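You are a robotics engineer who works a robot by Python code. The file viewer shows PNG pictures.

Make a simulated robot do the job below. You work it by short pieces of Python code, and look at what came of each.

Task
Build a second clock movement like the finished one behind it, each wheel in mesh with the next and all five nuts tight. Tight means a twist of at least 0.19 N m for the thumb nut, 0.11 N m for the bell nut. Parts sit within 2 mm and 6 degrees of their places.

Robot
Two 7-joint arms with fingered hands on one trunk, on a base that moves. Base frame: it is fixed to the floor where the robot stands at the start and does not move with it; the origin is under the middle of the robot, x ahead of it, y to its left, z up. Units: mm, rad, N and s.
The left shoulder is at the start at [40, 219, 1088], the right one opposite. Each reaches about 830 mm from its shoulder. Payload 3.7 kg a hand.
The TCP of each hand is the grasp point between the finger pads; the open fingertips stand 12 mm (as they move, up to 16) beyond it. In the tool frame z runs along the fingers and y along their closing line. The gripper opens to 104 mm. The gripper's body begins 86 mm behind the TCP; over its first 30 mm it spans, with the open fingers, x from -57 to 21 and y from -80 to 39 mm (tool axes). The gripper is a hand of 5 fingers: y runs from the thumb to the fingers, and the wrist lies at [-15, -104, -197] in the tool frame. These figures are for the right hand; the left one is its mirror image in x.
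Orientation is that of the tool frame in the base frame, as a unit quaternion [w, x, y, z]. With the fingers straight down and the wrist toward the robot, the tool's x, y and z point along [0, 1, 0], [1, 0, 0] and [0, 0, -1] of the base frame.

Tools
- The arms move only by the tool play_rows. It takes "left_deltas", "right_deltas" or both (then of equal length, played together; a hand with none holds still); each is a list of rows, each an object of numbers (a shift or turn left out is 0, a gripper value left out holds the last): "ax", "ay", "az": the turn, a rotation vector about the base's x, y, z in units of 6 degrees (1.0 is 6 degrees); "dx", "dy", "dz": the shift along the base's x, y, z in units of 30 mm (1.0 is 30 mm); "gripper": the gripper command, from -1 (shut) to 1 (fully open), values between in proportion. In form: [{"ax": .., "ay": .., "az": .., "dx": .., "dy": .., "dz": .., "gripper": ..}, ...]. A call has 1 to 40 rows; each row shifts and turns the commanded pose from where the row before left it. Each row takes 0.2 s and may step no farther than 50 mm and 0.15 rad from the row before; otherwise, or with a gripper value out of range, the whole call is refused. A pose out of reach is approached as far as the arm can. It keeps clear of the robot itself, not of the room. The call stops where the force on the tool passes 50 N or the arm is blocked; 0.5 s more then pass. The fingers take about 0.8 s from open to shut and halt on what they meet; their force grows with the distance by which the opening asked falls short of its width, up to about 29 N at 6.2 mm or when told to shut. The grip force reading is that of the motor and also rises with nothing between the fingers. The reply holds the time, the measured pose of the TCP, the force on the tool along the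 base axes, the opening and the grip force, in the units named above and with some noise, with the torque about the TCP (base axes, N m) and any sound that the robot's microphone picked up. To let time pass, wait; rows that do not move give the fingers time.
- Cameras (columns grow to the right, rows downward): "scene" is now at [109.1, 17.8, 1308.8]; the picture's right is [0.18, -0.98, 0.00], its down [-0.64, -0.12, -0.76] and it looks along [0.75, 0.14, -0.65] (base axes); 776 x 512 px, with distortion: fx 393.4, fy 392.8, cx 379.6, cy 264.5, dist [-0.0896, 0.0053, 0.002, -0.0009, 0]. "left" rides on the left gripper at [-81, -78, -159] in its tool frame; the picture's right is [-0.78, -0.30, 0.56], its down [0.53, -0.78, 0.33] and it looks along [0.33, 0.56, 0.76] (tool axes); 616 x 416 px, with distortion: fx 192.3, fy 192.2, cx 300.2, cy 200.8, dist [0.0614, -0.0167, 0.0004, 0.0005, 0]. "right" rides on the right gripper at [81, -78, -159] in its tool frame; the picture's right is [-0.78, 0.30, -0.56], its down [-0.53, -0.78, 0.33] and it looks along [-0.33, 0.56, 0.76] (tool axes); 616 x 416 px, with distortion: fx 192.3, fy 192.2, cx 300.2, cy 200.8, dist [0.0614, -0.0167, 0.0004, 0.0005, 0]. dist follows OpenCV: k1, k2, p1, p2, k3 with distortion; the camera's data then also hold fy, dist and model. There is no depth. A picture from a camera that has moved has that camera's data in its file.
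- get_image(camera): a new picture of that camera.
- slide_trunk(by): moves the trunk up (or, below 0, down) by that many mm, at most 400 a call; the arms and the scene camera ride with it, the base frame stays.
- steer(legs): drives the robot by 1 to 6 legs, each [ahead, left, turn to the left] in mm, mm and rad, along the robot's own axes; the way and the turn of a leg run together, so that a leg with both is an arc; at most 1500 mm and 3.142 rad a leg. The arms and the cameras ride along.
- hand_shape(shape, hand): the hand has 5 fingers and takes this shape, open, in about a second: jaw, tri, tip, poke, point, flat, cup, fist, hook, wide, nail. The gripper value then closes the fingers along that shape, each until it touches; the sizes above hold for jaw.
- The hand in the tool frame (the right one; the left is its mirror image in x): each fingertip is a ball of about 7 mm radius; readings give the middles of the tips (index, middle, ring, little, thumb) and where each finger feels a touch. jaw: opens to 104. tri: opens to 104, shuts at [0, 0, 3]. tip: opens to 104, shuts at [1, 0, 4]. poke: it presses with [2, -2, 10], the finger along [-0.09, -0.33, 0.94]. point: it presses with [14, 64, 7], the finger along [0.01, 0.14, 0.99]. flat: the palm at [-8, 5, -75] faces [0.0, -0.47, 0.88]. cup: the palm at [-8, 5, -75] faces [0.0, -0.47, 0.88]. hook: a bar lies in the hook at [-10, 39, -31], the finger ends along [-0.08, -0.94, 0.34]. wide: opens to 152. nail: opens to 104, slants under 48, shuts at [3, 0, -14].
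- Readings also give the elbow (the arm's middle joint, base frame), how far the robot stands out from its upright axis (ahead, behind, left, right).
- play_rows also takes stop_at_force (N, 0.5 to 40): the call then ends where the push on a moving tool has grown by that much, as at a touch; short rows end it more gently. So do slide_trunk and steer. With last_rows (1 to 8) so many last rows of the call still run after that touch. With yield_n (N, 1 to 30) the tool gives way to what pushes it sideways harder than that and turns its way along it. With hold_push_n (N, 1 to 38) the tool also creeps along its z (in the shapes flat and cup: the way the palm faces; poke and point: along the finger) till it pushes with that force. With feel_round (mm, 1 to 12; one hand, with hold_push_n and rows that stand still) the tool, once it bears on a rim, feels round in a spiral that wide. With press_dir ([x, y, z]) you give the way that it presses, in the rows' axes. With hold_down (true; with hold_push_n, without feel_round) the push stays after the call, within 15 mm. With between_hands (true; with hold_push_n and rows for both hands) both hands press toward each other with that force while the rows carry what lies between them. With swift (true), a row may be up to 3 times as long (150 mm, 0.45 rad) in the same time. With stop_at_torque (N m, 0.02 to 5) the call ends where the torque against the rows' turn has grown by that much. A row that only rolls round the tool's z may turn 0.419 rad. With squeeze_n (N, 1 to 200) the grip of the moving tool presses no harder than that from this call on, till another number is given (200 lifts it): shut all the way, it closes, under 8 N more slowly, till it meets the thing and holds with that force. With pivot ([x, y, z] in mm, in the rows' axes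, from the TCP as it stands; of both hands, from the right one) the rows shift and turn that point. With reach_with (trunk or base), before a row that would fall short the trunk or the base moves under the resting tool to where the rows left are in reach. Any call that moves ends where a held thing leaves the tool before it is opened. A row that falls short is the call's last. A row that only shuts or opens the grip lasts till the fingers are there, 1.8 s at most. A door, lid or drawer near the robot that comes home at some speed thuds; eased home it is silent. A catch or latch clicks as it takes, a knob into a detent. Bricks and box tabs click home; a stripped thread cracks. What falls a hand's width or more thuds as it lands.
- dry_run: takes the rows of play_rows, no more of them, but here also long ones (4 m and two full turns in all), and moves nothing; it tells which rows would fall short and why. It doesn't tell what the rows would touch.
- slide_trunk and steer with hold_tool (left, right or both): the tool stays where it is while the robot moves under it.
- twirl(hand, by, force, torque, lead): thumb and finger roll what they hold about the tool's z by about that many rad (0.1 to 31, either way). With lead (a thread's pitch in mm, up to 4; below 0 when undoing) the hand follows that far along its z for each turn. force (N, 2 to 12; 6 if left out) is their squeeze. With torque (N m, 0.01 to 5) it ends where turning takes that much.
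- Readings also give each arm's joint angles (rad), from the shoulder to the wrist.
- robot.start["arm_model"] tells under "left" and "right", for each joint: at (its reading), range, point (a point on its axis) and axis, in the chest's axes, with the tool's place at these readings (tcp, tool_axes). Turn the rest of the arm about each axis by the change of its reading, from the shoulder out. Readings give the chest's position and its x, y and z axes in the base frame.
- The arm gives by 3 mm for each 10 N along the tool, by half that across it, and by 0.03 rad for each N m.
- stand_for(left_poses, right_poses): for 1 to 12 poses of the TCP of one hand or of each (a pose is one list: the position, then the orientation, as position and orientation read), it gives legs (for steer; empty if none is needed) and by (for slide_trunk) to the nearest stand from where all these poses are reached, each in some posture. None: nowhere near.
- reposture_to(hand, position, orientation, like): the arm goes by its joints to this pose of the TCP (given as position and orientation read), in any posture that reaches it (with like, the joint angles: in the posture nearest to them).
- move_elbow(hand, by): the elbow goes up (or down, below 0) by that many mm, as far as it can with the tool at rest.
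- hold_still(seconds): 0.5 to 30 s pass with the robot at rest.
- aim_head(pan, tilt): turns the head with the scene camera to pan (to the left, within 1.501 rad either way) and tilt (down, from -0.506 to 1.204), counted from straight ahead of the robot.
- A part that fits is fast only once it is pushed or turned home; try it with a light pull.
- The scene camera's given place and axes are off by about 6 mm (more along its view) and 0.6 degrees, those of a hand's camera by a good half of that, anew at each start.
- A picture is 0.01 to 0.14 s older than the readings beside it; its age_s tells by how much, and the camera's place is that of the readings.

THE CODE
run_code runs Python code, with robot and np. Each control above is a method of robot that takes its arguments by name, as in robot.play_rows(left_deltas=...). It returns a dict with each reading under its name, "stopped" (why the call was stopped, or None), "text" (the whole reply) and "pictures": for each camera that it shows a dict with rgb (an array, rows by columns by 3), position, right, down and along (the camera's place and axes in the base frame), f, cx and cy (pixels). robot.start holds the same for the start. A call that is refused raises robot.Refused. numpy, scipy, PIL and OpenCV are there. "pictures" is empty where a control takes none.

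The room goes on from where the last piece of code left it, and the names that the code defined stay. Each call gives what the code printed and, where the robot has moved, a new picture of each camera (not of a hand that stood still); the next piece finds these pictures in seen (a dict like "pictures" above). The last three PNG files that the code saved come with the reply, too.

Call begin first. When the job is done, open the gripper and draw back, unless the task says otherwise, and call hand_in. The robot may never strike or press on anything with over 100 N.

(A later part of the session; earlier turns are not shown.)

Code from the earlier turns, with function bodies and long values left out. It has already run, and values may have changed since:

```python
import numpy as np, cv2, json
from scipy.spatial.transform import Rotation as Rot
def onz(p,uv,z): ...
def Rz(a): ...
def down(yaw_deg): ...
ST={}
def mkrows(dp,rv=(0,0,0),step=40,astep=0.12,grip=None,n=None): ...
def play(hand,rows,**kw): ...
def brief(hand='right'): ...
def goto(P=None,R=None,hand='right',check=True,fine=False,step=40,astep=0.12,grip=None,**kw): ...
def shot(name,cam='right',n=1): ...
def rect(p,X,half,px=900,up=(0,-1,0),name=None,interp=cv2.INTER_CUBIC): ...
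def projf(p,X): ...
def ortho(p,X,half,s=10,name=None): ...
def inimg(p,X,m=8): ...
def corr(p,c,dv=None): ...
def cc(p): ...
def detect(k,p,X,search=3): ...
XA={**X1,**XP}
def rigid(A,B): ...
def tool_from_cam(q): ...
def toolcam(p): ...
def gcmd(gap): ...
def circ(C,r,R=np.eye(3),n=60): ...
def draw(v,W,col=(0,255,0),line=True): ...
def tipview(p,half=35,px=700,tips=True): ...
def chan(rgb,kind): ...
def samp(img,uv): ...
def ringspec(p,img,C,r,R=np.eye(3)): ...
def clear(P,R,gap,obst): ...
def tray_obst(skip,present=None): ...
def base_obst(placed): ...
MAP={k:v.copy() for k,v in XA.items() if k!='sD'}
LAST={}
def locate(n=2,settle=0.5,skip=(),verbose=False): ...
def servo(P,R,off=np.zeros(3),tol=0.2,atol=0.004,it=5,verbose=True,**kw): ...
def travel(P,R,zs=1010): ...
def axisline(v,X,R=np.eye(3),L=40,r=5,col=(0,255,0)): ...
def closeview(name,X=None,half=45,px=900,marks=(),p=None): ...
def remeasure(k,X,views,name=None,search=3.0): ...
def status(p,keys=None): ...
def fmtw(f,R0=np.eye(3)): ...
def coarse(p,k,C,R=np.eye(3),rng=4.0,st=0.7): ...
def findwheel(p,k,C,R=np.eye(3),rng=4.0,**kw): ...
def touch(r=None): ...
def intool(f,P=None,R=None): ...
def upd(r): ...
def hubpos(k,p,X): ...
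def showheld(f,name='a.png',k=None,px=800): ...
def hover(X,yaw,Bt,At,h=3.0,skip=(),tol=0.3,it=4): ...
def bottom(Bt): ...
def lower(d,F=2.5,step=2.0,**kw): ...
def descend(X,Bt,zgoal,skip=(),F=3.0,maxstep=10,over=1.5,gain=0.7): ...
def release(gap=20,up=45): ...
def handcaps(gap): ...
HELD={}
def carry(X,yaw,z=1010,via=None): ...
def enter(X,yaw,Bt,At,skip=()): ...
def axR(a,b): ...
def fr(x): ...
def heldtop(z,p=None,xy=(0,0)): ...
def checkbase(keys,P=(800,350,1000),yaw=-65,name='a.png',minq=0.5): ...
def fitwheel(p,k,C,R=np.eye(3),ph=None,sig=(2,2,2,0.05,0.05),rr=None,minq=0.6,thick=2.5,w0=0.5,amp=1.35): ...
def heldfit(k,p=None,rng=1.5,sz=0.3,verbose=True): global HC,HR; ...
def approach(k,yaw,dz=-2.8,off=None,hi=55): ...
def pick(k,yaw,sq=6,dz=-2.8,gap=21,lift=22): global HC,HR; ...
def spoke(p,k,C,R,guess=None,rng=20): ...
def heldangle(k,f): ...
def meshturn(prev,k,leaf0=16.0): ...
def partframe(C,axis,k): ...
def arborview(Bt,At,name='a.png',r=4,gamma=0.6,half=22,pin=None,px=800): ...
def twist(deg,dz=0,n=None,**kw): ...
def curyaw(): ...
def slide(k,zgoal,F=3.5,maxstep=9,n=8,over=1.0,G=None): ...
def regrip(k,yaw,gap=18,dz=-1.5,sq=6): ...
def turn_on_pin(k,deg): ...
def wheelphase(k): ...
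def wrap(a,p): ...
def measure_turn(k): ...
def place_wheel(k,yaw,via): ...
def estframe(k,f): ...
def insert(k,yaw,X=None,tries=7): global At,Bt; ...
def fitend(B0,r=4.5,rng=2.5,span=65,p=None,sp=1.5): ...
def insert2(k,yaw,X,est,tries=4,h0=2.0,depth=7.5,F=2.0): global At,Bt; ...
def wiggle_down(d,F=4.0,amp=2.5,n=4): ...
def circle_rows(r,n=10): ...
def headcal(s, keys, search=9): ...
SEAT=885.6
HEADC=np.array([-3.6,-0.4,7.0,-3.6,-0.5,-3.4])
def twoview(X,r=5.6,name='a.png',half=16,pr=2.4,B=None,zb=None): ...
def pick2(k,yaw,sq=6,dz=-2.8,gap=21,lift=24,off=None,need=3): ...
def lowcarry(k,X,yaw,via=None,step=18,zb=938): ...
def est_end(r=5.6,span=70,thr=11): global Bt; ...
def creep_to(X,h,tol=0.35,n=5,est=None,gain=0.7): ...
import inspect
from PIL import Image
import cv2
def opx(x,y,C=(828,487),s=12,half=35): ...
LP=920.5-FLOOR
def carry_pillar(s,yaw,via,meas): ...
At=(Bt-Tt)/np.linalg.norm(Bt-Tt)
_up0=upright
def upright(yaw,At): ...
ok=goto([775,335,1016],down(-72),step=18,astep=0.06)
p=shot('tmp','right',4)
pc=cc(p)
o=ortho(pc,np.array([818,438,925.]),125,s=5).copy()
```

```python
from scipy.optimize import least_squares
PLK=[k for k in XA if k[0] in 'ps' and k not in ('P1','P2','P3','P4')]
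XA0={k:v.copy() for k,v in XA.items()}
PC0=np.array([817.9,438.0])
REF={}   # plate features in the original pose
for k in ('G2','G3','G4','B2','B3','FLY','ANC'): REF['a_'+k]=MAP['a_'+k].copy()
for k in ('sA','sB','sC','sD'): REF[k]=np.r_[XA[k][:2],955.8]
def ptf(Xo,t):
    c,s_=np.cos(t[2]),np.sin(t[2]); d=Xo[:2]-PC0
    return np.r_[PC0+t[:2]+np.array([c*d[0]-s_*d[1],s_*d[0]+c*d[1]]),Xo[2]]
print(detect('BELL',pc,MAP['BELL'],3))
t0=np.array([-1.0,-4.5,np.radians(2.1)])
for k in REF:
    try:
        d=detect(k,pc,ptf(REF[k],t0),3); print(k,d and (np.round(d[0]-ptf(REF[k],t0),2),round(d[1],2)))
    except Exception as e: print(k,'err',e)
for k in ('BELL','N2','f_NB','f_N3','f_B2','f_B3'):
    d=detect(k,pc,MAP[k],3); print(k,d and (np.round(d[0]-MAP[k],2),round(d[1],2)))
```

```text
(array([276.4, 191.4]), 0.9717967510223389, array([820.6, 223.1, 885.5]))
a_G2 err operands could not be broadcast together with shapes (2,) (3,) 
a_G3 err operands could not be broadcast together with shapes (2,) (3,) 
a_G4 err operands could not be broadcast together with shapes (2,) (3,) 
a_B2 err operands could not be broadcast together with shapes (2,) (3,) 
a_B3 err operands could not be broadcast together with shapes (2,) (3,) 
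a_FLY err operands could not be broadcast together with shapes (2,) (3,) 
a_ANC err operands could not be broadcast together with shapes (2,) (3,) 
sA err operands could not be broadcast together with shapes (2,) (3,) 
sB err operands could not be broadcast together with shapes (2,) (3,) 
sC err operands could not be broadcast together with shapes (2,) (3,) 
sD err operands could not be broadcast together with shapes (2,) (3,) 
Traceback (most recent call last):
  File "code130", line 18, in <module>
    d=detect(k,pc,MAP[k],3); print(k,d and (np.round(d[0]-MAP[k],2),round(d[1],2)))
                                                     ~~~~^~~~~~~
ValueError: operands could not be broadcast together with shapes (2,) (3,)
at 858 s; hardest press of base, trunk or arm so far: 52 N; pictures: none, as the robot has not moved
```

```python
def fitplate(views,t0,keys=None,verbose=True):
    obs=[]
    for i,pv in enumerate(views):
        for k in (keys or REF):
            d=detect(k,pv,ptf(REF[k],t0),3)
            if d is not None and d[1]>0.75: obs.append((i,k,d[0],True))
        for k in MAP:
            if k in REF: continue
            d=detect(k,pv,MAP[k],3)
            if d is not None and d[1]>0.8: obs.append((i,k,d[0],False))
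    def res(x):
        out=[]
        for i,k,uv,on in obs:
            pv=dict(views[i]); c=x[3+6*i:9+6*i]
            Xw=ptf(REF[k],x[:3]) if on else MAP[k]
            Xw=pv['position']+Rot.from_rotvec(c[3:]).apply(Xw-pv['position'])+c[:3]
            out+=list((np.ravel(projf(pv,Xw))-uv)/0.25)
        for i in range(len(views)):
            c=x[3+6*i:9+6*i]; out+=list(c[:3]/0.6)+list(c[3:]/0.002)
        return np.array(out)
    s_=least_squares(res,np.r_[t0,np.zeros(6*len(views))],loss='soft_l1')
    if verbose:
        rr=res(s_.x)[:2*len(obs)].reshape(-1,2)*0.25
        print('plate',np.round(s_.x[:2],2).tolist(),round(np.degrees(s_.x[2]),2),' '.join('%s:%.1f'%(o_[1],np.linalg.norm(r_)) for o_,r_ in zip(obs,rr)))
    return s_.x[:3]
tp=fitplate([pc],t0)
def setplate(t):
    global TPL
    TPL=np.array(t)
    for k in PLK: XA[k]=ptf(XA0[k],t)
    for k in REF:
        if k in MAP: MAP[k]=ptf(REF[k],t)
MAP['sA']=REF['sA'].copy()
setplate(tp)
goto([790,400,1016],down(-72),step=18,astep=0.06)
upd(robot.hold_still(seconds=0.6))
pc2=cc(shot('tmp','right',4))
tp=fitplate([pc,pc2],tp)
setplate(tp)
print({k:np.round(XA[k],1).tolist() for k in PLK})
```

```text
plate [-1.77, -4.35] 2.33 a_G2:0.1 a_G3:0.2 a_G4:0.2 a_B2:0.1 a_B3:0.2 a_FLY:0.3 a_ANC:0.2 sA:0.1 BELL:0.1 H3:0.1 H4:0.1 N1:0.2 N2:0.2 f_NB:0.1 f_N3:0.0 f_B2:0.1 f_B3:0.4
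plate [-1.86, -4.38] 2.35 a_G2:0.1 a_G3:0.2 a_G4:0.2 a_B2:0.1 a_B3:0.2 a_FLY:0.3 a_ANC:0.2 sA:0.1 BELL:0.1 H3:0.1 H4:0.2 N1:0.2 N2:0.2 f_NB:0.1 f_N3:0.0 f_B2:0.1 f_B3:0.4 a_G2:0.2 a_G3:0.2 a_G4:0.1 a_B2:0.1 a_B3:0.2 a_FLY:0.2 a_ANC:0.2 sA:0.2 sB:0.1 BELL:0.1 H3:0.1 H4:0.2 N1:0.3 f_NB:0.1 f_N3:0.3 f_B2:0.1
{'pG1': [858.0, 408.8, 913.8], 'pG2': [850.9, 446.5, 913.6], 'pG3': [871.8, 474.0, 913.6], 'pG4': [843.4, 485.7, 913.4], 'pANC': [812.7, 481.5, 913.7], 'pB1': [778.9, 398.1, 913.4], 'pB2': [767.7, 433.0, 913.8], 'pB3': [743.6, 454.9, 914.1], 'pFLY': [764.7, 474.3, 914.4], 'sA': [916.7, 383.5, 955.6], 'sB': [899.7, 508.4, 955.9], 'sC': [732.3, 358.8, 956.1], 'sD': [715.3, 483.8, 956.5]}
at 860 s; hardest press of base, trunk or arm so far: 52 N; pictures: scene, right
```

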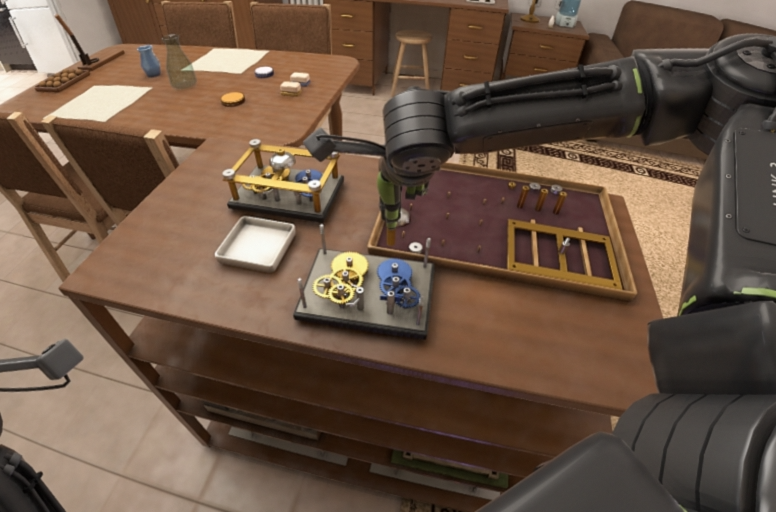

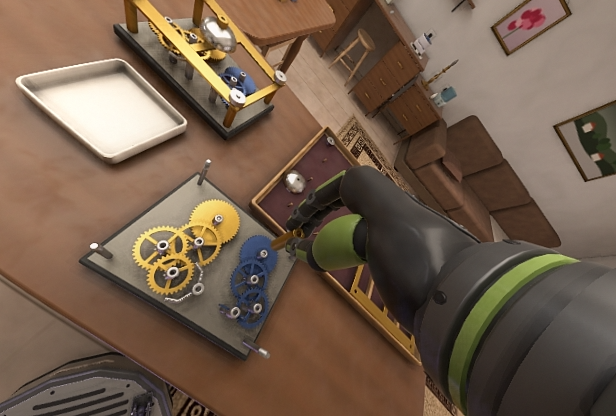

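```python
goto([905,418,1012],down(-70),step=18,astep=0.06)
locate(n=6,verbose=True)
B0=np.array([0,0,HELD['top'][2]+LP])
for r_ in (6.5,6.8,7.0):
    print(r_,fitend(B0,r=r_,rng=5,span=70))
B1_,sc=fitend(B0,r=6.8,rng=5,span=70)
T1_=heldtop(HELD['top'][2]);print(T1_)
arborview(B1_,np.array([0,0,-1.]),r=6.8,half=30)
```

```text
loc [ 906.5  418.4 1012. ] read [ 906.7  420.3 1012.3] cam [ 906.1  419.4 1012.9] n 11 rms 0.14
6.5 (array([ 0.6, -2.9, 47. ]), np.float64(26.200706382868834))
6.8 (array([ 0.3, -2.7, 47. ]), np.float64(27.51415384640385))
7.0 (array([ 0.1, -2.6, 47. ]), np.float64(28.095688428108932))
(array([ 1.5, -0. , -3.9]), 0.7466357350349426)
at 862 s; hardest press of base, trunk or arm so far: 52 N; pictures: scene, right, a.png
```

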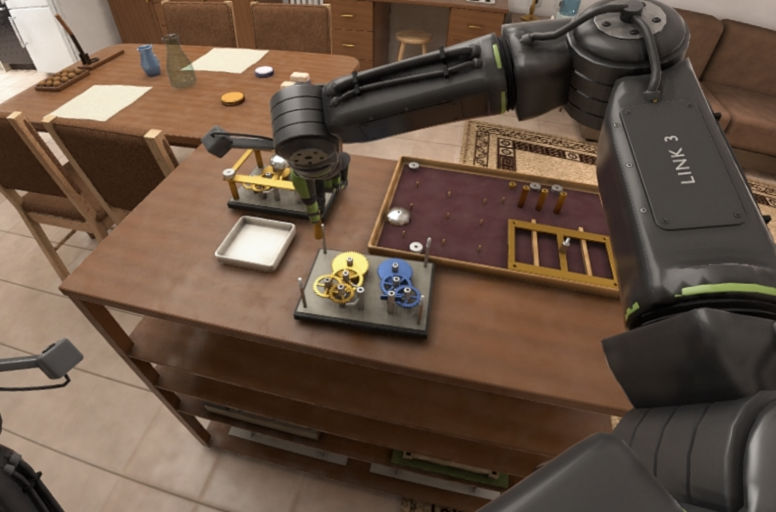

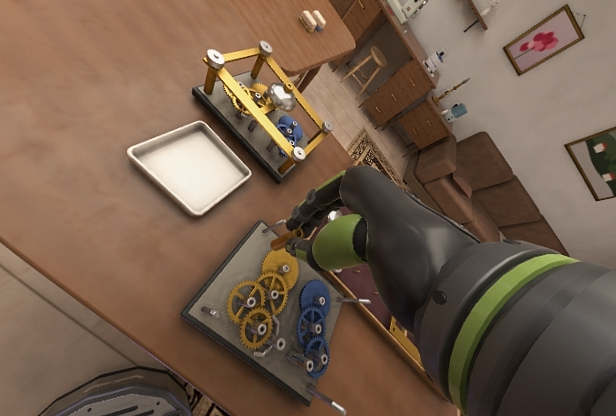

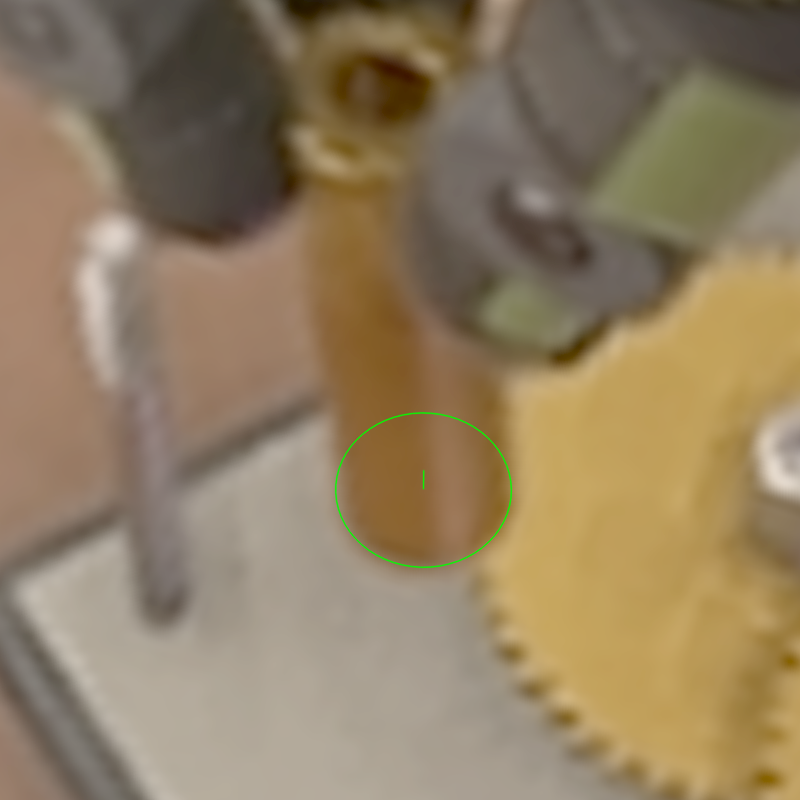

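```python
ztop=-2.9
Tt=heldtop(ztop)[0]; Bt,sc=fitend(np.array([0,0,ztop+LP]),r=7,rng=5,span=70)
At=(Tt-Bt)/np.linalg.norm(Tt-Bt); G=Tt+(Bt-Tt)*(4-Tt[2])/LP
print(Tt,Bt,np.round(At,3),G)
X=np.r_[XA['sA'][:2],955.8]
MAP.pop('sA',None)
hover(X,-70,Bt,At,h=6)
print(brief())
assert ST['stopped'] is None and np.linalg.norm(bottom(Bt)-X)<9
creep_to(X,3)
print(brief(),touch())
twoview(X,r=7,pr=3,half=18)
```

```text
[ 0.9  0.5 -2.9] [-0.2 -2.3 48. ] [ 0.   0.1 -1. ] [0.8 0.1 4. ]
  err [0.35, -1.16, -3.33] [1.1, 0.5, -0.7] n 9 rms 0.15
  err [0.27, -0.11, -0.28] [1.0, 0.2, -0.5] n 9 rms 0.19
t=865.8 right p=[ 914.8  383.5 1010.6] yaw=-70.0 z=(0.041,-0.046,-0.998) F=[0.2, 0.2, -0.7] T=[0.02, 0.01, 0.01] gap=1.6 gf=7.0 stop=None
hover [-0.63, 0.4, 2.62] 11
t=870.6 right p=[ 915.8  384.4 1007.1] yaw=-70.0 z=(0.036,-0.044,-0.998) F=[-0.3, -0.6, -0.7] T=[-0.02, 0.01, 0.02] gap=1.7 gf=7.1 stop=None [[6.5, 6.0, 3.9], [-4.6, 7.1, 4.9], None, None, [1.0, -3.4, 3.5]]
right dirs [[-0.94, 0.35], [-0.89, -0.46]] px/mm 22.22222222222222 est bottom-pin [-0.6  0.4  2.6] ['N2', 'a_G2', 'a_B2', 'a_G3', 'f_NB', 'f_N3', 'f_B2', 'f_B3', 'a_B3', 'a_G4', 'a_ANC']
at 871 s; hardest press of base, trunk or arm so far: 52 N; pictures: scene, right, a.png
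```

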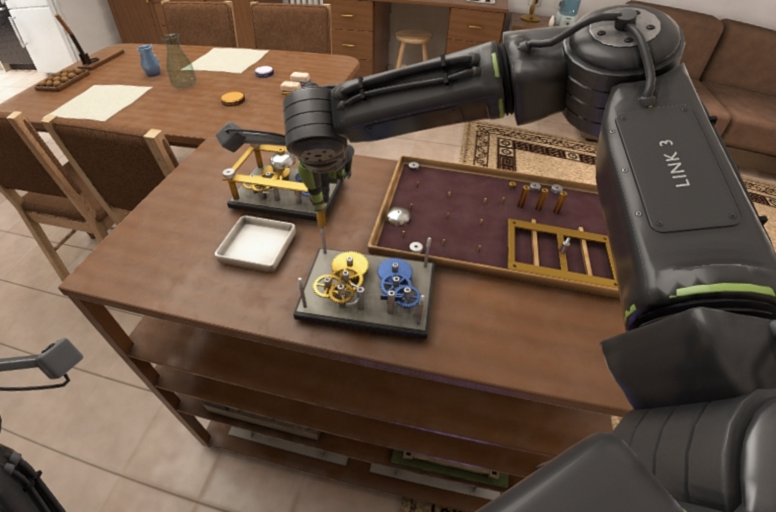

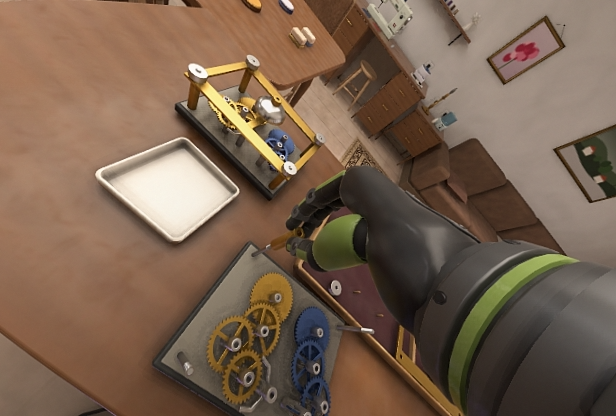

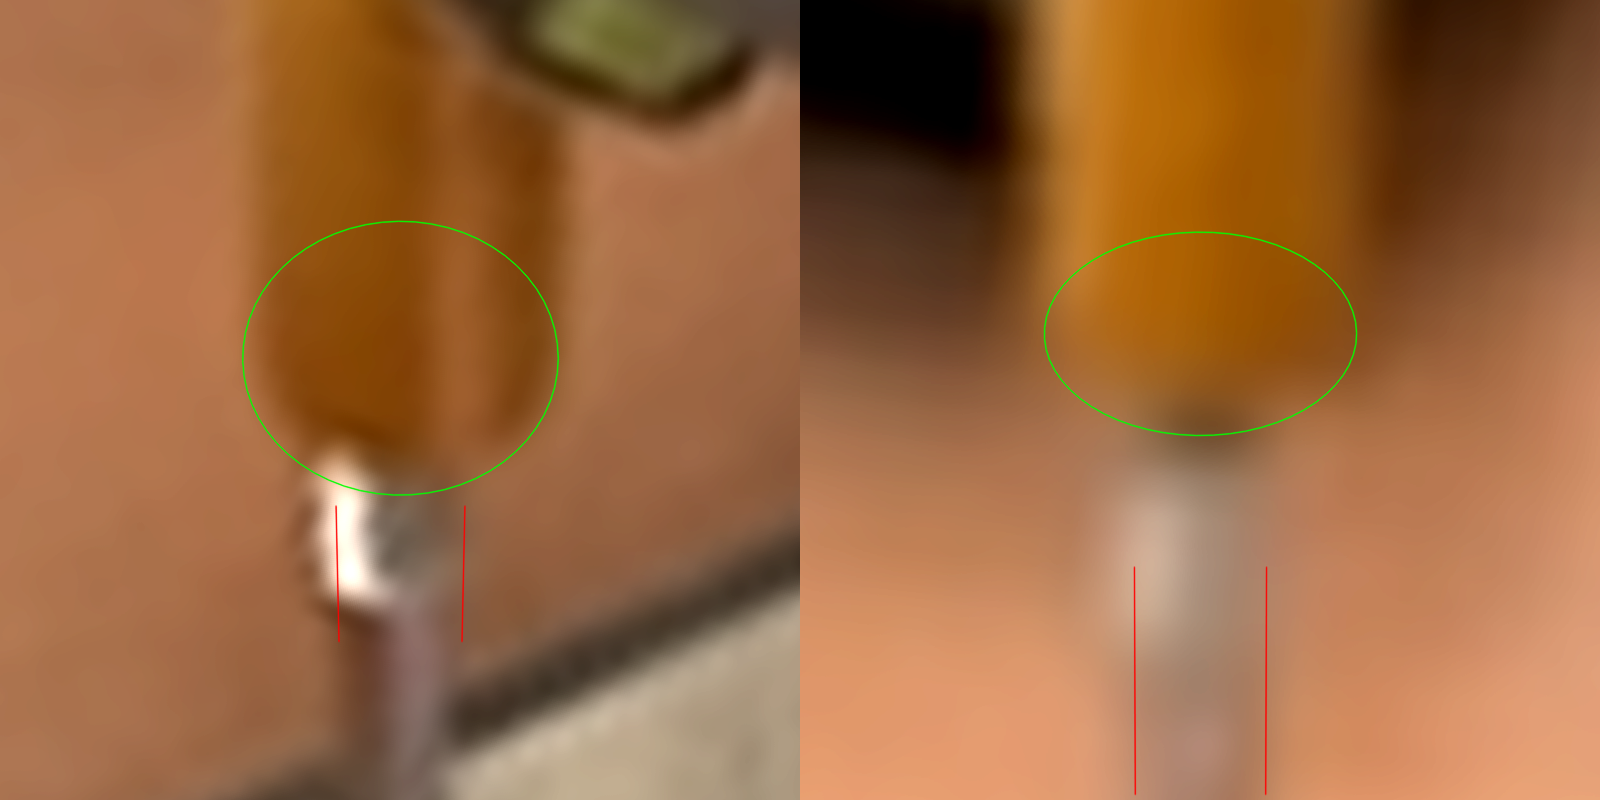

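```python
play('right',mkrows([0.7,-0.45,-1.0],n=2))
locate(n=3); print(bottom(Bt)-X)
e=bottom(Bt)-X
if np.abs(e[:2]).max()>0.5:
    play('right',mkrows([-0.7*e[0],-0.7*e[1],0],n=2)); locate(n=3); print(bottom(Bt)-X)
play('right',mkrows([0,0,-9],n=9),stop_at_force=3)
print(brief(),touch())
locate(n=3); print(bottom(Bt)-X)
```

```text
[ 0.  -0.5  1.3]
[0.4 0.3 1. ]
t=875.1 right p=[ 916.2  383.6 1004.6] yaw=-70.0 z=(0.036,-0.044,-0.998) F=[0.7, -1.0, 0.3] T=[-0.02, 0.0, 0.02] gap=2.8 gf=6.7 stop=stopped in row 6 (right hand): the force on the tool changed by as much as was asked; the commanded pose now lies on the row's line, as far along as the tool got [[5.8, 5.4, 4.5], [-5.6, 5.9, 5.0], None, None, [1.2, -5.0, 3.9]]
[ 0.6  1.3 -0.2]
at 876 s; hardest press of base, trunk or arm so far: 52 N; pictures: scene
```

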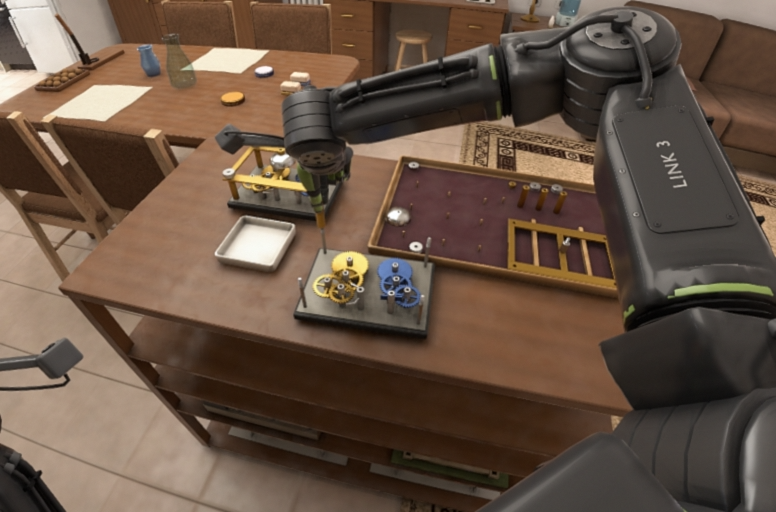

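```python
twoview(X,r=7,pr=3,half=18)
print(heldtop(-3.9), fitend(np.array([0,0,-3.9+LP]),r=7,rng=5,span=70))
```

```text
right dirs [[-0.94, 0.35], [-0.89, -0.46]] px/mm 22.22222222222222 est bottom-pin [ 0.6  1.3 -0.2] ['N2', 'a_G2', 'a_B2', 'a_G3', 'f_NB', 'f_N3', 'f_B2', 'f_B3', 'a_B3', 'a_G4', 'a_ANC']
(array([ 0.8,  0.6, -3.9]), 0.6767328977584839) (array([-0.2, -3.2, 47. ]), np.float64(13.22812676015398))
at 876 s; hardest press of base, trunk or arm so far: 52 N; pictures: scene, a.png
```

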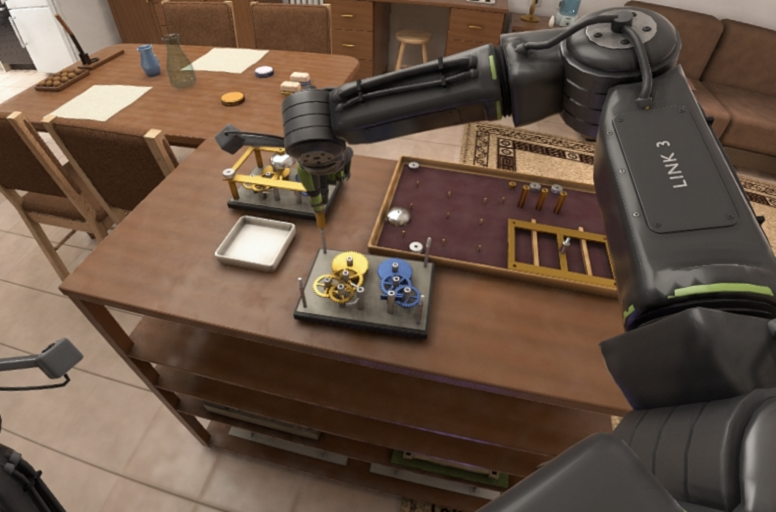

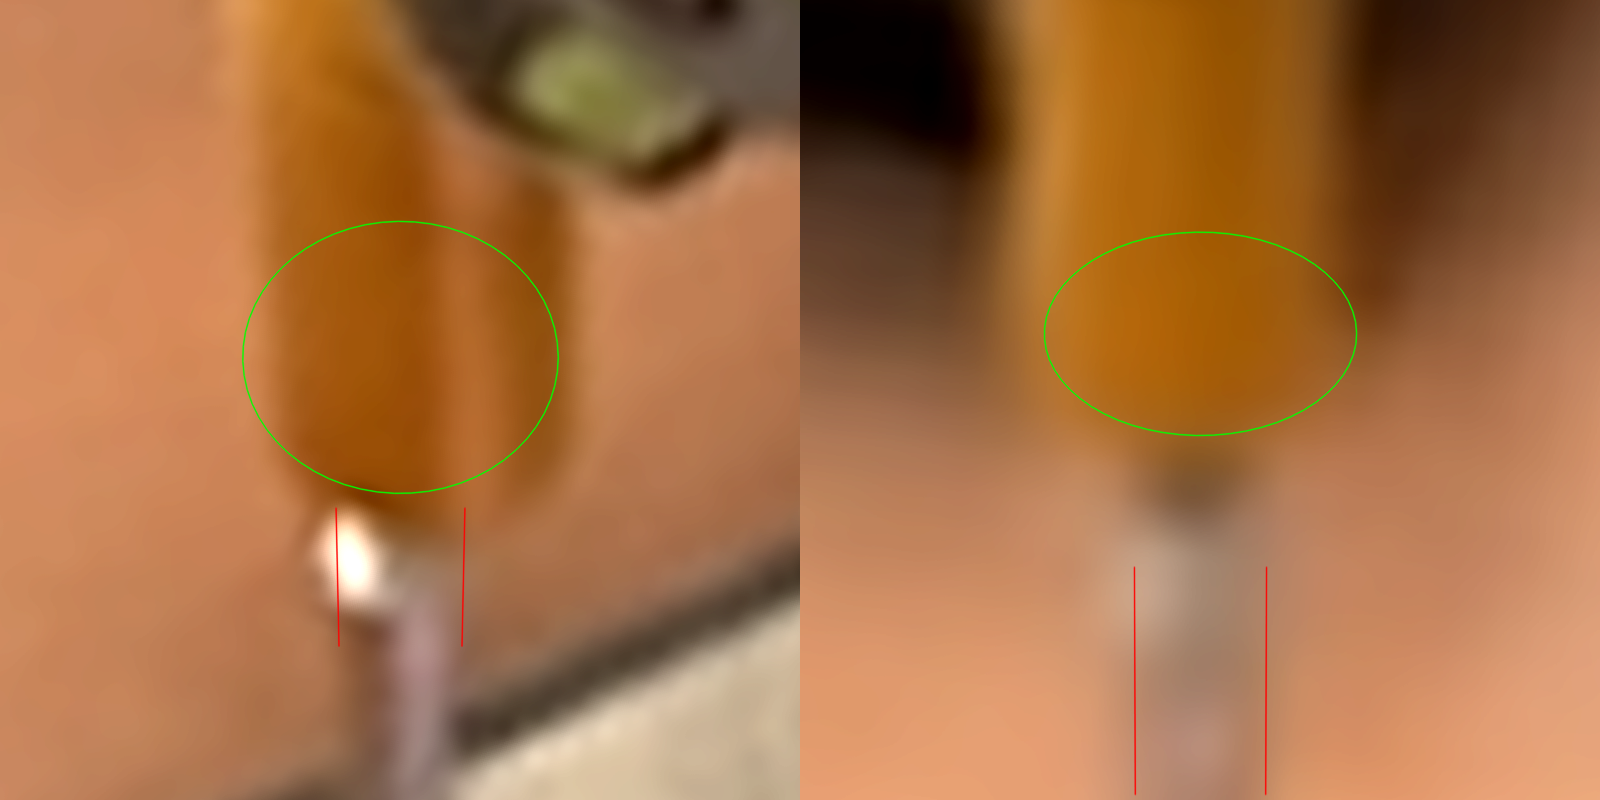

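```python
play('right',mkrows([0.5,-1.8,3.0],n=3))
print(brief(),touch())
def views2(X,half=18,n=8,nh=10):
    locate(n=n)
    ph=LAST['p']
    ps=shot('tmp2','scene',nh)
    try: ps=corr(ps,HEADC)
    except Exception as e_:
        print('corr',e_)
    return ph,ps
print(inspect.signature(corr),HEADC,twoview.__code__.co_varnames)
import dis
dis.dis(twoview)
```

```text
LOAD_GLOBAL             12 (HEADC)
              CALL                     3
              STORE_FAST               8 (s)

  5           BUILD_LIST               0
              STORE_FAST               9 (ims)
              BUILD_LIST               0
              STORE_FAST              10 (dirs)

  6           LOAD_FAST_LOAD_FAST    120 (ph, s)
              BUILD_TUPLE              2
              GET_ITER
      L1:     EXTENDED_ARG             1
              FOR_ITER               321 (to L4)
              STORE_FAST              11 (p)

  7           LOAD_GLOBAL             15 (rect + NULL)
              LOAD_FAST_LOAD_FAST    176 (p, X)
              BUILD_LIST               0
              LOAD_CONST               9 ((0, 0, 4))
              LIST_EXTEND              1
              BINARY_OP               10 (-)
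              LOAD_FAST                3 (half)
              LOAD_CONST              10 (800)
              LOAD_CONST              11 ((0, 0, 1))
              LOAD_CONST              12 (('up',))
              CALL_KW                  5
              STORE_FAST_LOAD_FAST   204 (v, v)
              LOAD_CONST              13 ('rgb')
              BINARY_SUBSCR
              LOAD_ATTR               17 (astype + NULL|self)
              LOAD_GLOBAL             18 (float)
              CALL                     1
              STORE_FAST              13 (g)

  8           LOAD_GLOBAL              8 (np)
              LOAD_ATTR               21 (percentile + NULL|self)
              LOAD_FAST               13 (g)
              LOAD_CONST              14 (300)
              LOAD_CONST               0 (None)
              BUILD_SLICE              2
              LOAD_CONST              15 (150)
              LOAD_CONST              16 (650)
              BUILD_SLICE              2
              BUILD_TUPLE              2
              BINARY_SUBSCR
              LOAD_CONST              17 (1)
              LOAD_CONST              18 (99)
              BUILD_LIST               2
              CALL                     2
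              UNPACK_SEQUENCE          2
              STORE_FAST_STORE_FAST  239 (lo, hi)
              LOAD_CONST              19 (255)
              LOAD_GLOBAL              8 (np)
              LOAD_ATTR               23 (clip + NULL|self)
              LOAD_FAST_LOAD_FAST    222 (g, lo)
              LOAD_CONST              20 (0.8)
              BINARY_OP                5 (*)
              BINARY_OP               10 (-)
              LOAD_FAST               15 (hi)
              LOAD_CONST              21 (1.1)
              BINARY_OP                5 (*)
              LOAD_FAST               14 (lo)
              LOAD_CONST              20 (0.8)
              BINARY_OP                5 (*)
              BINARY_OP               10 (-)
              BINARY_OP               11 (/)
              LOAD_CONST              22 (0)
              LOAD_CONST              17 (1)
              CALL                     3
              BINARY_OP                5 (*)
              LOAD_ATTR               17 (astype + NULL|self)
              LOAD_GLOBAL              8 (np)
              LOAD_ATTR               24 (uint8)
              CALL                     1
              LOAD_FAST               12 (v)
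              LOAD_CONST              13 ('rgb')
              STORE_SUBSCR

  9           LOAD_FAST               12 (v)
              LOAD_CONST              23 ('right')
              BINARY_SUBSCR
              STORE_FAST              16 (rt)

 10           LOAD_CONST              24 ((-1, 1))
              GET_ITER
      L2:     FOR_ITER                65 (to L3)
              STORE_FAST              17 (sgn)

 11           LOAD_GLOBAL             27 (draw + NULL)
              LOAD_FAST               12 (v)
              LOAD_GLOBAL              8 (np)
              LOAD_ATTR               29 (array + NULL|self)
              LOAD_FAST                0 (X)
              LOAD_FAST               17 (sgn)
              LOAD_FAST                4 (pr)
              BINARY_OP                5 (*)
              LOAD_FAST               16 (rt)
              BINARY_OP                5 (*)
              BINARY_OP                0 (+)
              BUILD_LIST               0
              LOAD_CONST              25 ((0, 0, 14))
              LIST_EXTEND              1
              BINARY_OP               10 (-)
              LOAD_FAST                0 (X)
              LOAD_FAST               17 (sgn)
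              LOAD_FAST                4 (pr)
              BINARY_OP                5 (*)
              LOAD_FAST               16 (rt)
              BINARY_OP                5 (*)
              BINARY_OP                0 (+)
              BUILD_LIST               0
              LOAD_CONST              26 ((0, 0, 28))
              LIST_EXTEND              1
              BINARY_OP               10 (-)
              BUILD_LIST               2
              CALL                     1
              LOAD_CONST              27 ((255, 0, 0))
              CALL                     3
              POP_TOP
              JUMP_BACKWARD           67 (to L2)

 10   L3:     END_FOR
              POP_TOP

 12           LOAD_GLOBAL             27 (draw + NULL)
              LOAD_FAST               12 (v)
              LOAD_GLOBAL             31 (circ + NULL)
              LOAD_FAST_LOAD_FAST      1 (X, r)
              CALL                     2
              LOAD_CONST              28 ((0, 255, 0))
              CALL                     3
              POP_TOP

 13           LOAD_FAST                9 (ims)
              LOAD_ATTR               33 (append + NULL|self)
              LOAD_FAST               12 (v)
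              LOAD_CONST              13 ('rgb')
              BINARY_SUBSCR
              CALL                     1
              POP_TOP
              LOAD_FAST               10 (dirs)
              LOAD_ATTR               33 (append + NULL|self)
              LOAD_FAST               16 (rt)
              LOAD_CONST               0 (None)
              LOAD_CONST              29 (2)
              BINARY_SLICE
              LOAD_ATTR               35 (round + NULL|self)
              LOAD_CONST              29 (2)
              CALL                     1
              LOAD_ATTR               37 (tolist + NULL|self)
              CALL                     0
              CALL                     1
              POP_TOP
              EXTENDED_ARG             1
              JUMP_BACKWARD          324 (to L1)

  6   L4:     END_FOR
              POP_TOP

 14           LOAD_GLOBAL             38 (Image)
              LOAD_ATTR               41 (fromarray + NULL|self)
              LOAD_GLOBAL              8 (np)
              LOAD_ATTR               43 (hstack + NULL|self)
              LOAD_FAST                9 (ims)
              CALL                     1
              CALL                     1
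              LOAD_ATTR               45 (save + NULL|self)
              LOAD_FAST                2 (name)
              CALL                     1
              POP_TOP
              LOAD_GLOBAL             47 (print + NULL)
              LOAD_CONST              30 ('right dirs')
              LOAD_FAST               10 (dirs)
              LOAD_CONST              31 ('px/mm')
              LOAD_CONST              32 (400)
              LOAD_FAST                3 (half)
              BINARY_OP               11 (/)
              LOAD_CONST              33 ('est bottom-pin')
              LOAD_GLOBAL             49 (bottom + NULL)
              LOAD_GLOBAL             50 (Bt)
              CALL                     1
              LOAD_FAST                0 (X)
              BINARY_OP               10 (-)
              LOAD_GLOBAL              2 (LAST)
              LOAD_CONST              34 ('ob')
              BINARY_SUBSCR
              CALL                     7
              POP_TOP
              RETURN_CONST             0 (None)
at 877 s; hardest press of base, trunk or arm so far: 52 N; pictures: scene
```

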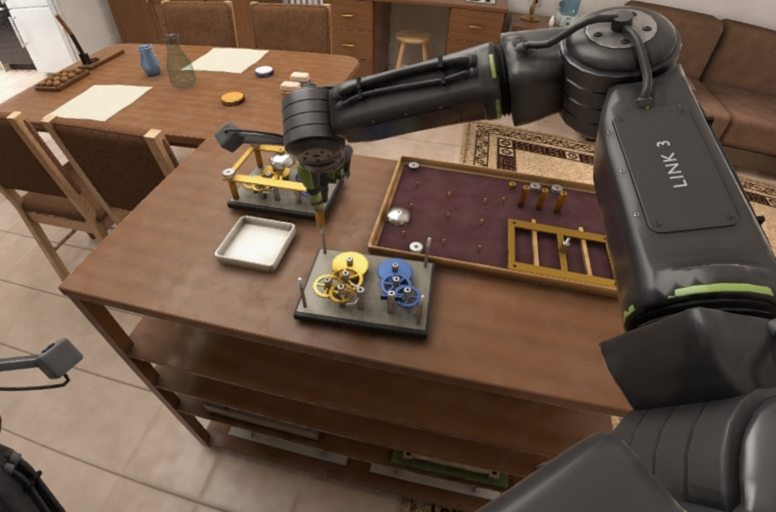

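```python
def prof(p,X,t0,t1,half=14,ds=0.1):
    d=X-p['position']; u=np.array([d[1],-d[0],0.]); u/=np.linalg.norm(u)
    ss=np.arange(-half,half+1e-6,ds); ts=np.arange(t0,t1+1e-6,0.5)
    W=X+ss[None,:,None]*u+ts[:,None,None]*np.array([0,0,1.])
    uv=projf(p,W.reshape(-1,3)).reshape(len(ts),len(ss),2).astype(np.float32)
    im=cv2.remap(p['rgb'].astype(np.float32),uv[...,0],uv[...,1],cv2.INTER_CUBIC)
    return ss,im.mean(0),u
def barcentre(ss,f,r,rng=4):
    # centre of a bar of half width r with high f
    from scipy.ndimage import gaussian_filter1d
    g=gaussian_filter1d(f,5,order=1)*10
    best=None
    for c in np.arange(-rng,rng,0.05):
        a=np.interp(c-r,ss,g); b=-np.interp(c+r,ss,g)
        sc=np.sqrt(max(a,0))+np.sqrt(max(b,0))
        if best is None or sc>best[0]: best=(sc,c,a,b)
    return best[1],best[2],best[3]
def pillar2(X,h=2,show=True):
    locate(n=6)
    ph=LAST['p']; ps=corr(shot('tmp2','scene',8),np.zeros(6),HEADC) if False else None
    return ph
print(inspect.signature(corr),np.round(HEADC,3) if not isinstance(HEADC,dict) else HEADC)
```

```text
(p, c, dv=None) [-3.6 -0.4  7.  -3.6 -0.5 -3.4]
at 877 s; hardest press of base, trunk or arm so far: 52 N; pictures: none, as the robot has not moved
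```

```python
def pillar2(X,show=True,rp=6.9):
    locate(n=6)
    ph=LAST['p']; ps=corr(shot('tmp2','scene',8),np.zeros(6),HEADC)
    h=(bottom(Bt)-X)[2]
    us=[];a=[];b=[];ims=[]
    for p_ in (ph,ps):
        ss,c,u=prof(p_,X,h-1,h+6)
        f=-np.log((c[:,2]+3)/(c[:,1]+3))
        c1=barcentre(ss,f,rp)
        ss,c2,u=prof(p_,X,-19,-15) if p_ is ph else prof(p_,X,-15,-8)
        f2=np.log((c2[:,2]+3)/(c2[:,0]+3))
        c2_=barcentre(ss,f2,3.0,2.5)
        print('  pillar %.2f (%.2f %.2f) post %.2f (%.2f %.2f)'%(c1+c2_),'est %.2f'%((bottom(Bt)-X)@u))
        us.append(u[:2]);a.append(c1[0]);b.append(c2_[0])
        if show:
            v=rect(p_,X-[0,0,4],18,600,up=(0,0,1))
            for cc_,r_,t0,t1,col in ((c1[0],rp,h-1,h+6,(0,255,0)),(c2_[0],3,-12,-20,(255,0,0))):
                for sg in (-1,1): draw(v,np.array([X+u*(cc_+sg*r_)+[0,0,t0],X+u*(cc_+sg*r_)+[0,0,t1]]),col)
            ims.append(v['rgb'])
    if show: Image.fromarray(np.hstack(ims)).save('a.png')
    e=np.linalg.solve(np.array(us),np.array(a)-np.array(b))
    print('  seen off',np.round(e,2).tolist(),'est',np.round(bottom(Bt)-X,2).tolist())
    return e
e=pillar2(X)
print(fitend(np.array([0,0,47.8]),r=7,rng=5,span=70))
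```

```text
pillar -2.20 (0.14 0.20) post -0.70 (0.25 0.09) est -2.00
  pillar 0.80 (0.15 0.07) post -0.50 (0.07 0.07) est -1.45
  seen off [0.28, -3.36] est [1.93, -0.57, 2.13]
(array([ 0.3, -2.3, 47.8]), np.float64(15.287520955132095))
at 877 s; hardest press of base, trunk or arm so far: 52 N; pictures: scene, a.png
```

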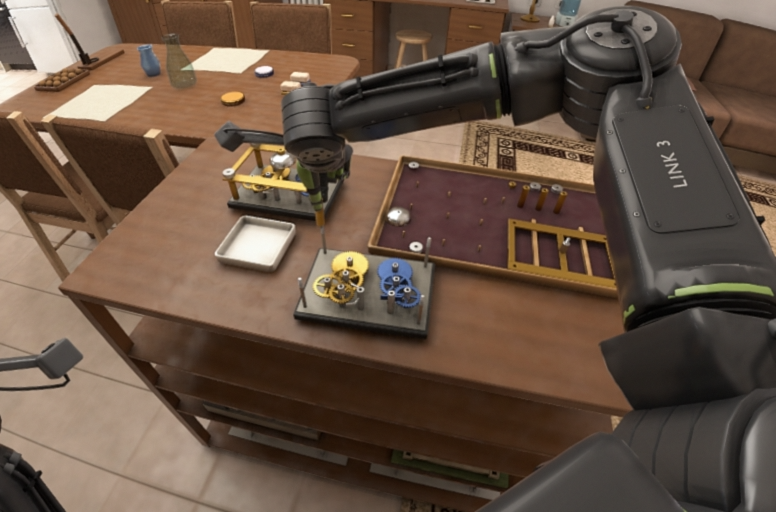

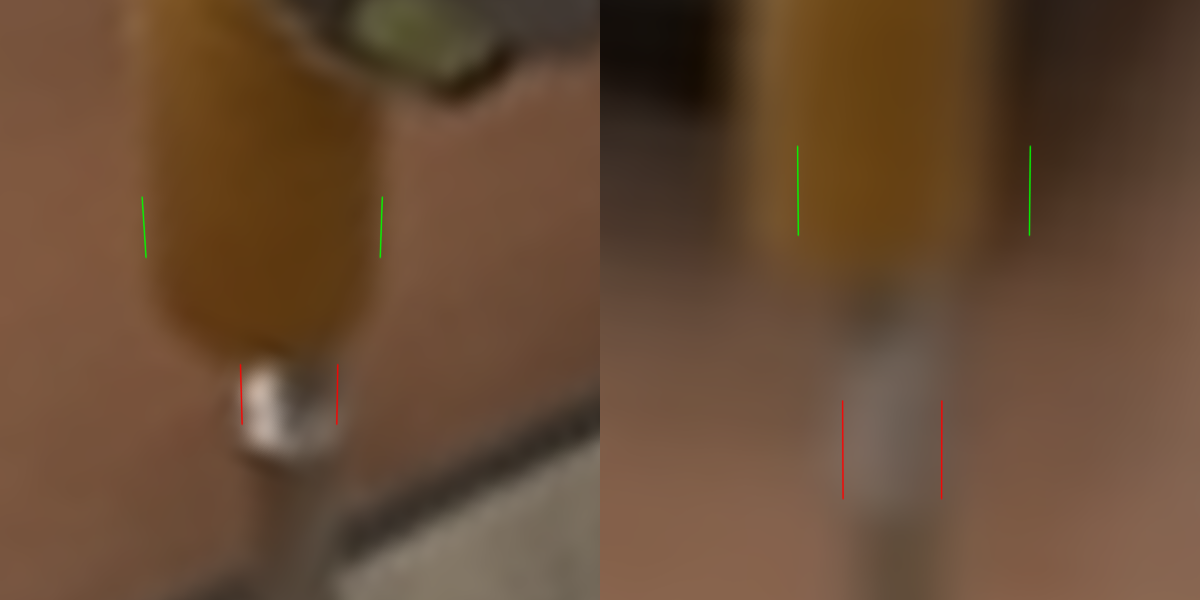

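```python
def trim(X,h,tol=0.25,n=6,gain=0.8):
    for i in range(n):
        locate(n=3); e=bottom(Bt)-X; e[2]-=h
        print('   trim',np.round(e,2).tolist())
        if np.abs(e[:2]).max()<tol and abs(e[2])<0.8: return True
        d=-gain*e
        if abs(e[2])<0.5: d[2]=0
        play('right',mkrows(d,n=2))
    return False
Xa=X+[0.15,-0.6,0]
trim(Xa,1.5)
play('right',mkrows([0,0,-7],n=10),stop_at_force=2.5)
print(brief(),touch())
locate(n=3); print(bottom(Bt)-X)
```

```text
trim [1.8, -0.07, 0.79]
   trim [0.53, -0.63, 0.21]
   trim [-0.64, -0.2, 0.65]
   trim [0.09, 0.01, 0.06]
t=883.7 right p=[916.5 384.  999.4] yaw=-70.0 z=(0.038,-0.044,-0.998) F=[0.1, 0.7, -0.9] T=[0.01, -0.03, 0.03] gap=2.3 gf=7.2 stop=None [[5.8, 5.8, 4.1], [-4.5, 5.3, 4.3], None, None, [1.0, -4.1, 4.4]]
[ 0.8 -0.2 -6.1]
at 884 s; hardest press of base, trunk or arm so far: 52 N; pictures: scene, right
```

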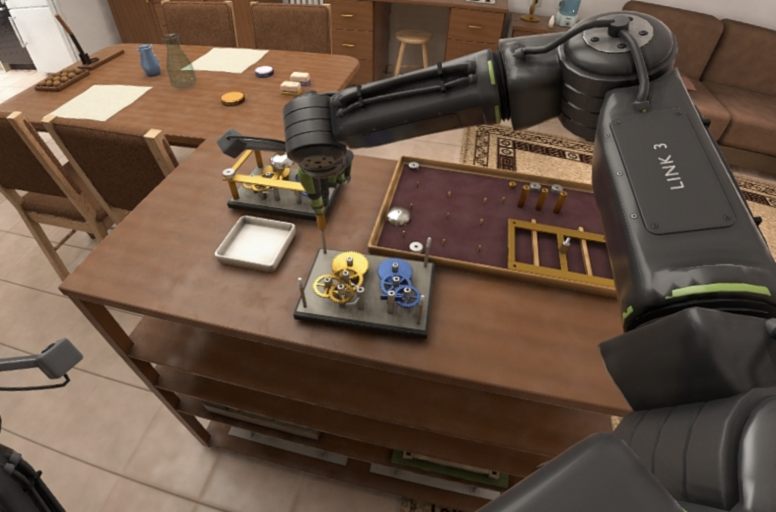

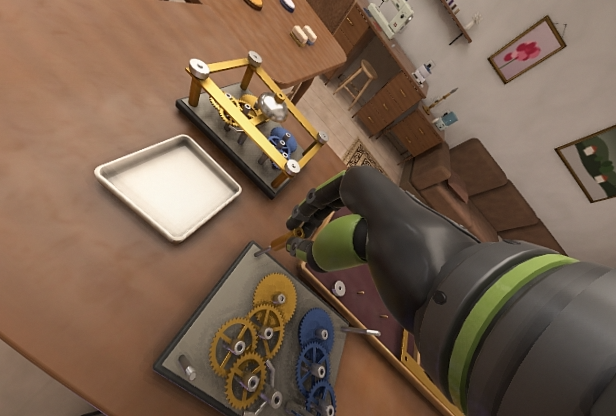

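```python
XA['pP1']=X+[0.3,-0.3,0]
slide('P1',SEAT,G=G,n=12,maxstep=10)
print(brief(),touch())
```

```text
above goal 53.54 grip off [-0.95, 0.54] F [-0.3, -0.3, 0.0] gap 2.3 None
  above goal 43.91 grip off [0.08, -0.15] F [0.0, 0.6, 0.4] gap 2.3 None
  above goal 32.80 grip off [-0.26, -0.25] F [0.1, -0.2, -0.7] gap 2.3 None
  above goal 23.71 grip off [0.16, 0.23] F [-0.1, 0.7, -0.7] gap 2.0 None
  above goal 13.88 grip off [-0.21, -0.15] F [0.3, 0.7, -0.1] gap 2.2 None
  above goal 3.48 grip off [-0.17, -0.42] F [0.2, 2.6, -0.7] gap 1.7 None
  above goal -0.05 grip off [-0.28, -0.13] F [-0.2, 0.4, 1.0] gap 1.8 None
  above goal -0.37 grip off [0.14, -0.1] F [-0.6, 0.8, 4.1] gap 1.8 None
t=899.7 right p=[916.6 382.9 933.5] yaw=-70.0 z=(0.038,-0.044,-0.998) F=[-0.6, 0.8, 4.1] T=[-0.05, -0.03, -0.03] gap=1.8 gf=7.4 stop=None [[6.2, 6.0, 4.2], [-4.9, 5.9, 5.8], None, None, [0.0, -4.9, 3.7]]
at 900 s; hardest press of base, trunk or arm so far: 52 N; pictures: scene, right
```

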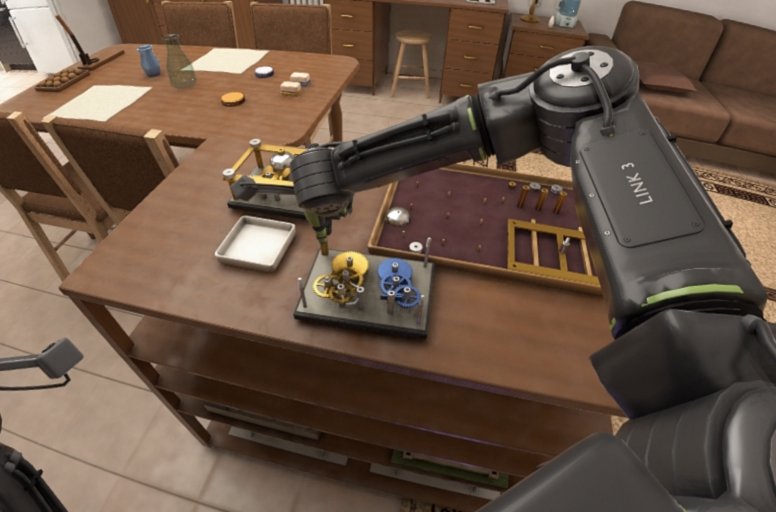

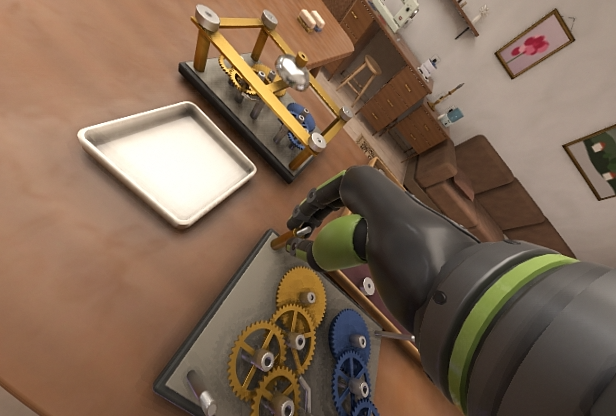

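```python
release(gap=22,up=55)
print(brief())
MAP['sA']=ptf(REF['sA'],TPL)
locate(n=3,verbose=True)
v=rect(LAST['p'],X-[0,0,30],50,500,up=(0,0,1)); Image.fromarray(v['rgb']).save('a.png')
r=pick2('P2',-85,sq=8,dz=-3.5,gap=25,lift=24)
print(r); print(HELD['top'])
```

```text
t=904.5 right p=[ 917.7  384.9 1006.8] yaw=-70.1 z=(0.038,-0.042,-0.998) F=[0.4, -0.6, -0.5] T=[0.03, 0.01, -0.01] gap=21.7 gf=0.0 stop=None
loc [ 917.1  383.9 1005.6] read [ 917.8  384.7 1006.8] cam [ 917.4  384.6 1006.1] n 10 rms 0.13
seen [0.2 0. ] 0.88
seen again [ 0.4 -0.1] 0.73
between fingers [ 0.5 -0.1] 0.72 part in tool [0.19, -0.76, -2.66] None
t=920.6 right p=[572.3  94.3 916. ] yaw=-85.0 z=(0.002,0.000,-1.000) F=[0.4, 0.5, 0.3] T=[-0.04, 0.01, -0.03] gap=3.6 gf=6.9 stop=None [[4.8, 4.9, 4.1], [-5.1, 5.3, 5.8], None, None, [1.2, -5.5, 3.0]]
t=922.6 right p=[572.3  94.3 939.8] yaw=-85.0 z=(0.002,0.002,-1.000) F=[-0.1, 0.2, -0.5] T=[-0.02, 0.01, -0.04] gap=2.3 gf=7.8 stop=None [[4.4, 5.3, 4.0], [-6.3, 5.0, 5.0], None, None, [-0.4, -6.0, 4.3]]
True
[ 0.5 -0.4 -2.6]
at 923 s; hardest press of base, trunk or arm so far: 52 N; pictures: scene, right, a.png
```

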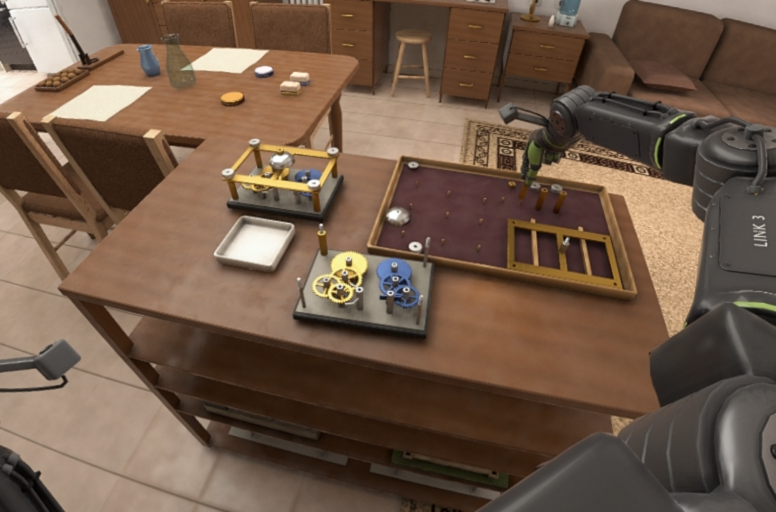

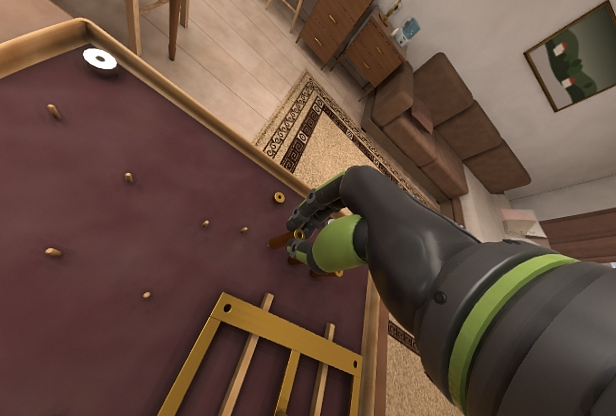

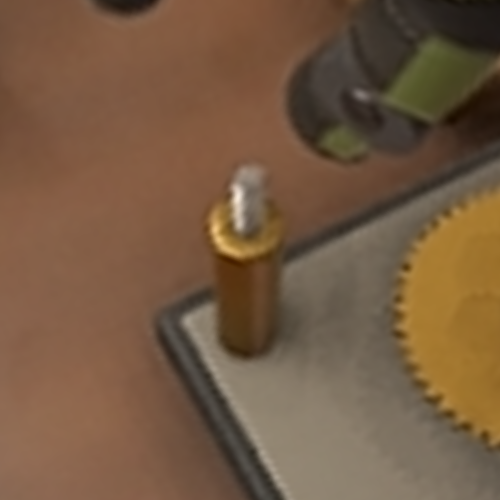

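```python
def measure_pillar():
    global Bt,At,G,Tt
    locate(n=6,verbose=True)
    zt=HELD['top'][2]
    Tt,q_=heldtop(zt); Bt,sc=fitend(np.array([0,0,zt+LP]),r=7,rng=5,span=70)
    Tt=Tt*[0.7,0.7,1]
    At=(Tt-Bt)/np.linalg.norm(Tt-Bt); G=Tt+(Bt-Tt)*(4-Tt[2])/LP
    print('top',Tt,round(q_,2),'end',Bt,round(sc,1),np.round(At,3).tolist(),G)
    arborview(Bt,At,r=7,half=30,name='b.png',px=500)
Bt=np.array([0,0,HELD['top'][2]+LP])
carry_pillar('sB',-65,(860,335),(917,478))
measure_pillar()
```

```text
True t=933.5 right p=[ 917.9  478.1 1012.4] yaw=-64.8 z=(0.002,0.002,-1.000) F=[0.3, 0.3, -0.6] T=[0.0, -0.02, -0.01] gap=1.4 gf=7.9 stop=None [[4.9, 3.3, 4.3], [-6.7, 5.8, 4.5], None, None, [-0.5, -7.0, 4.3]]
loc [ 918.4  477.4 1012.5] read [ 917.9  478.  1012.4] cam [ 918.6  476.6 1013.6] n 8 rms 0.11
top [-0.3 -1.2 -2.6] 0.8 end [ 2.5 -0.6 48.3] 40.2 [-0.055, -0.01, -0.998] [ 0.1 -1.1  4. ]
at 934 s; hardest press of base, trunk or arm so far: 52 N; pictures: scene, right, b.png
```

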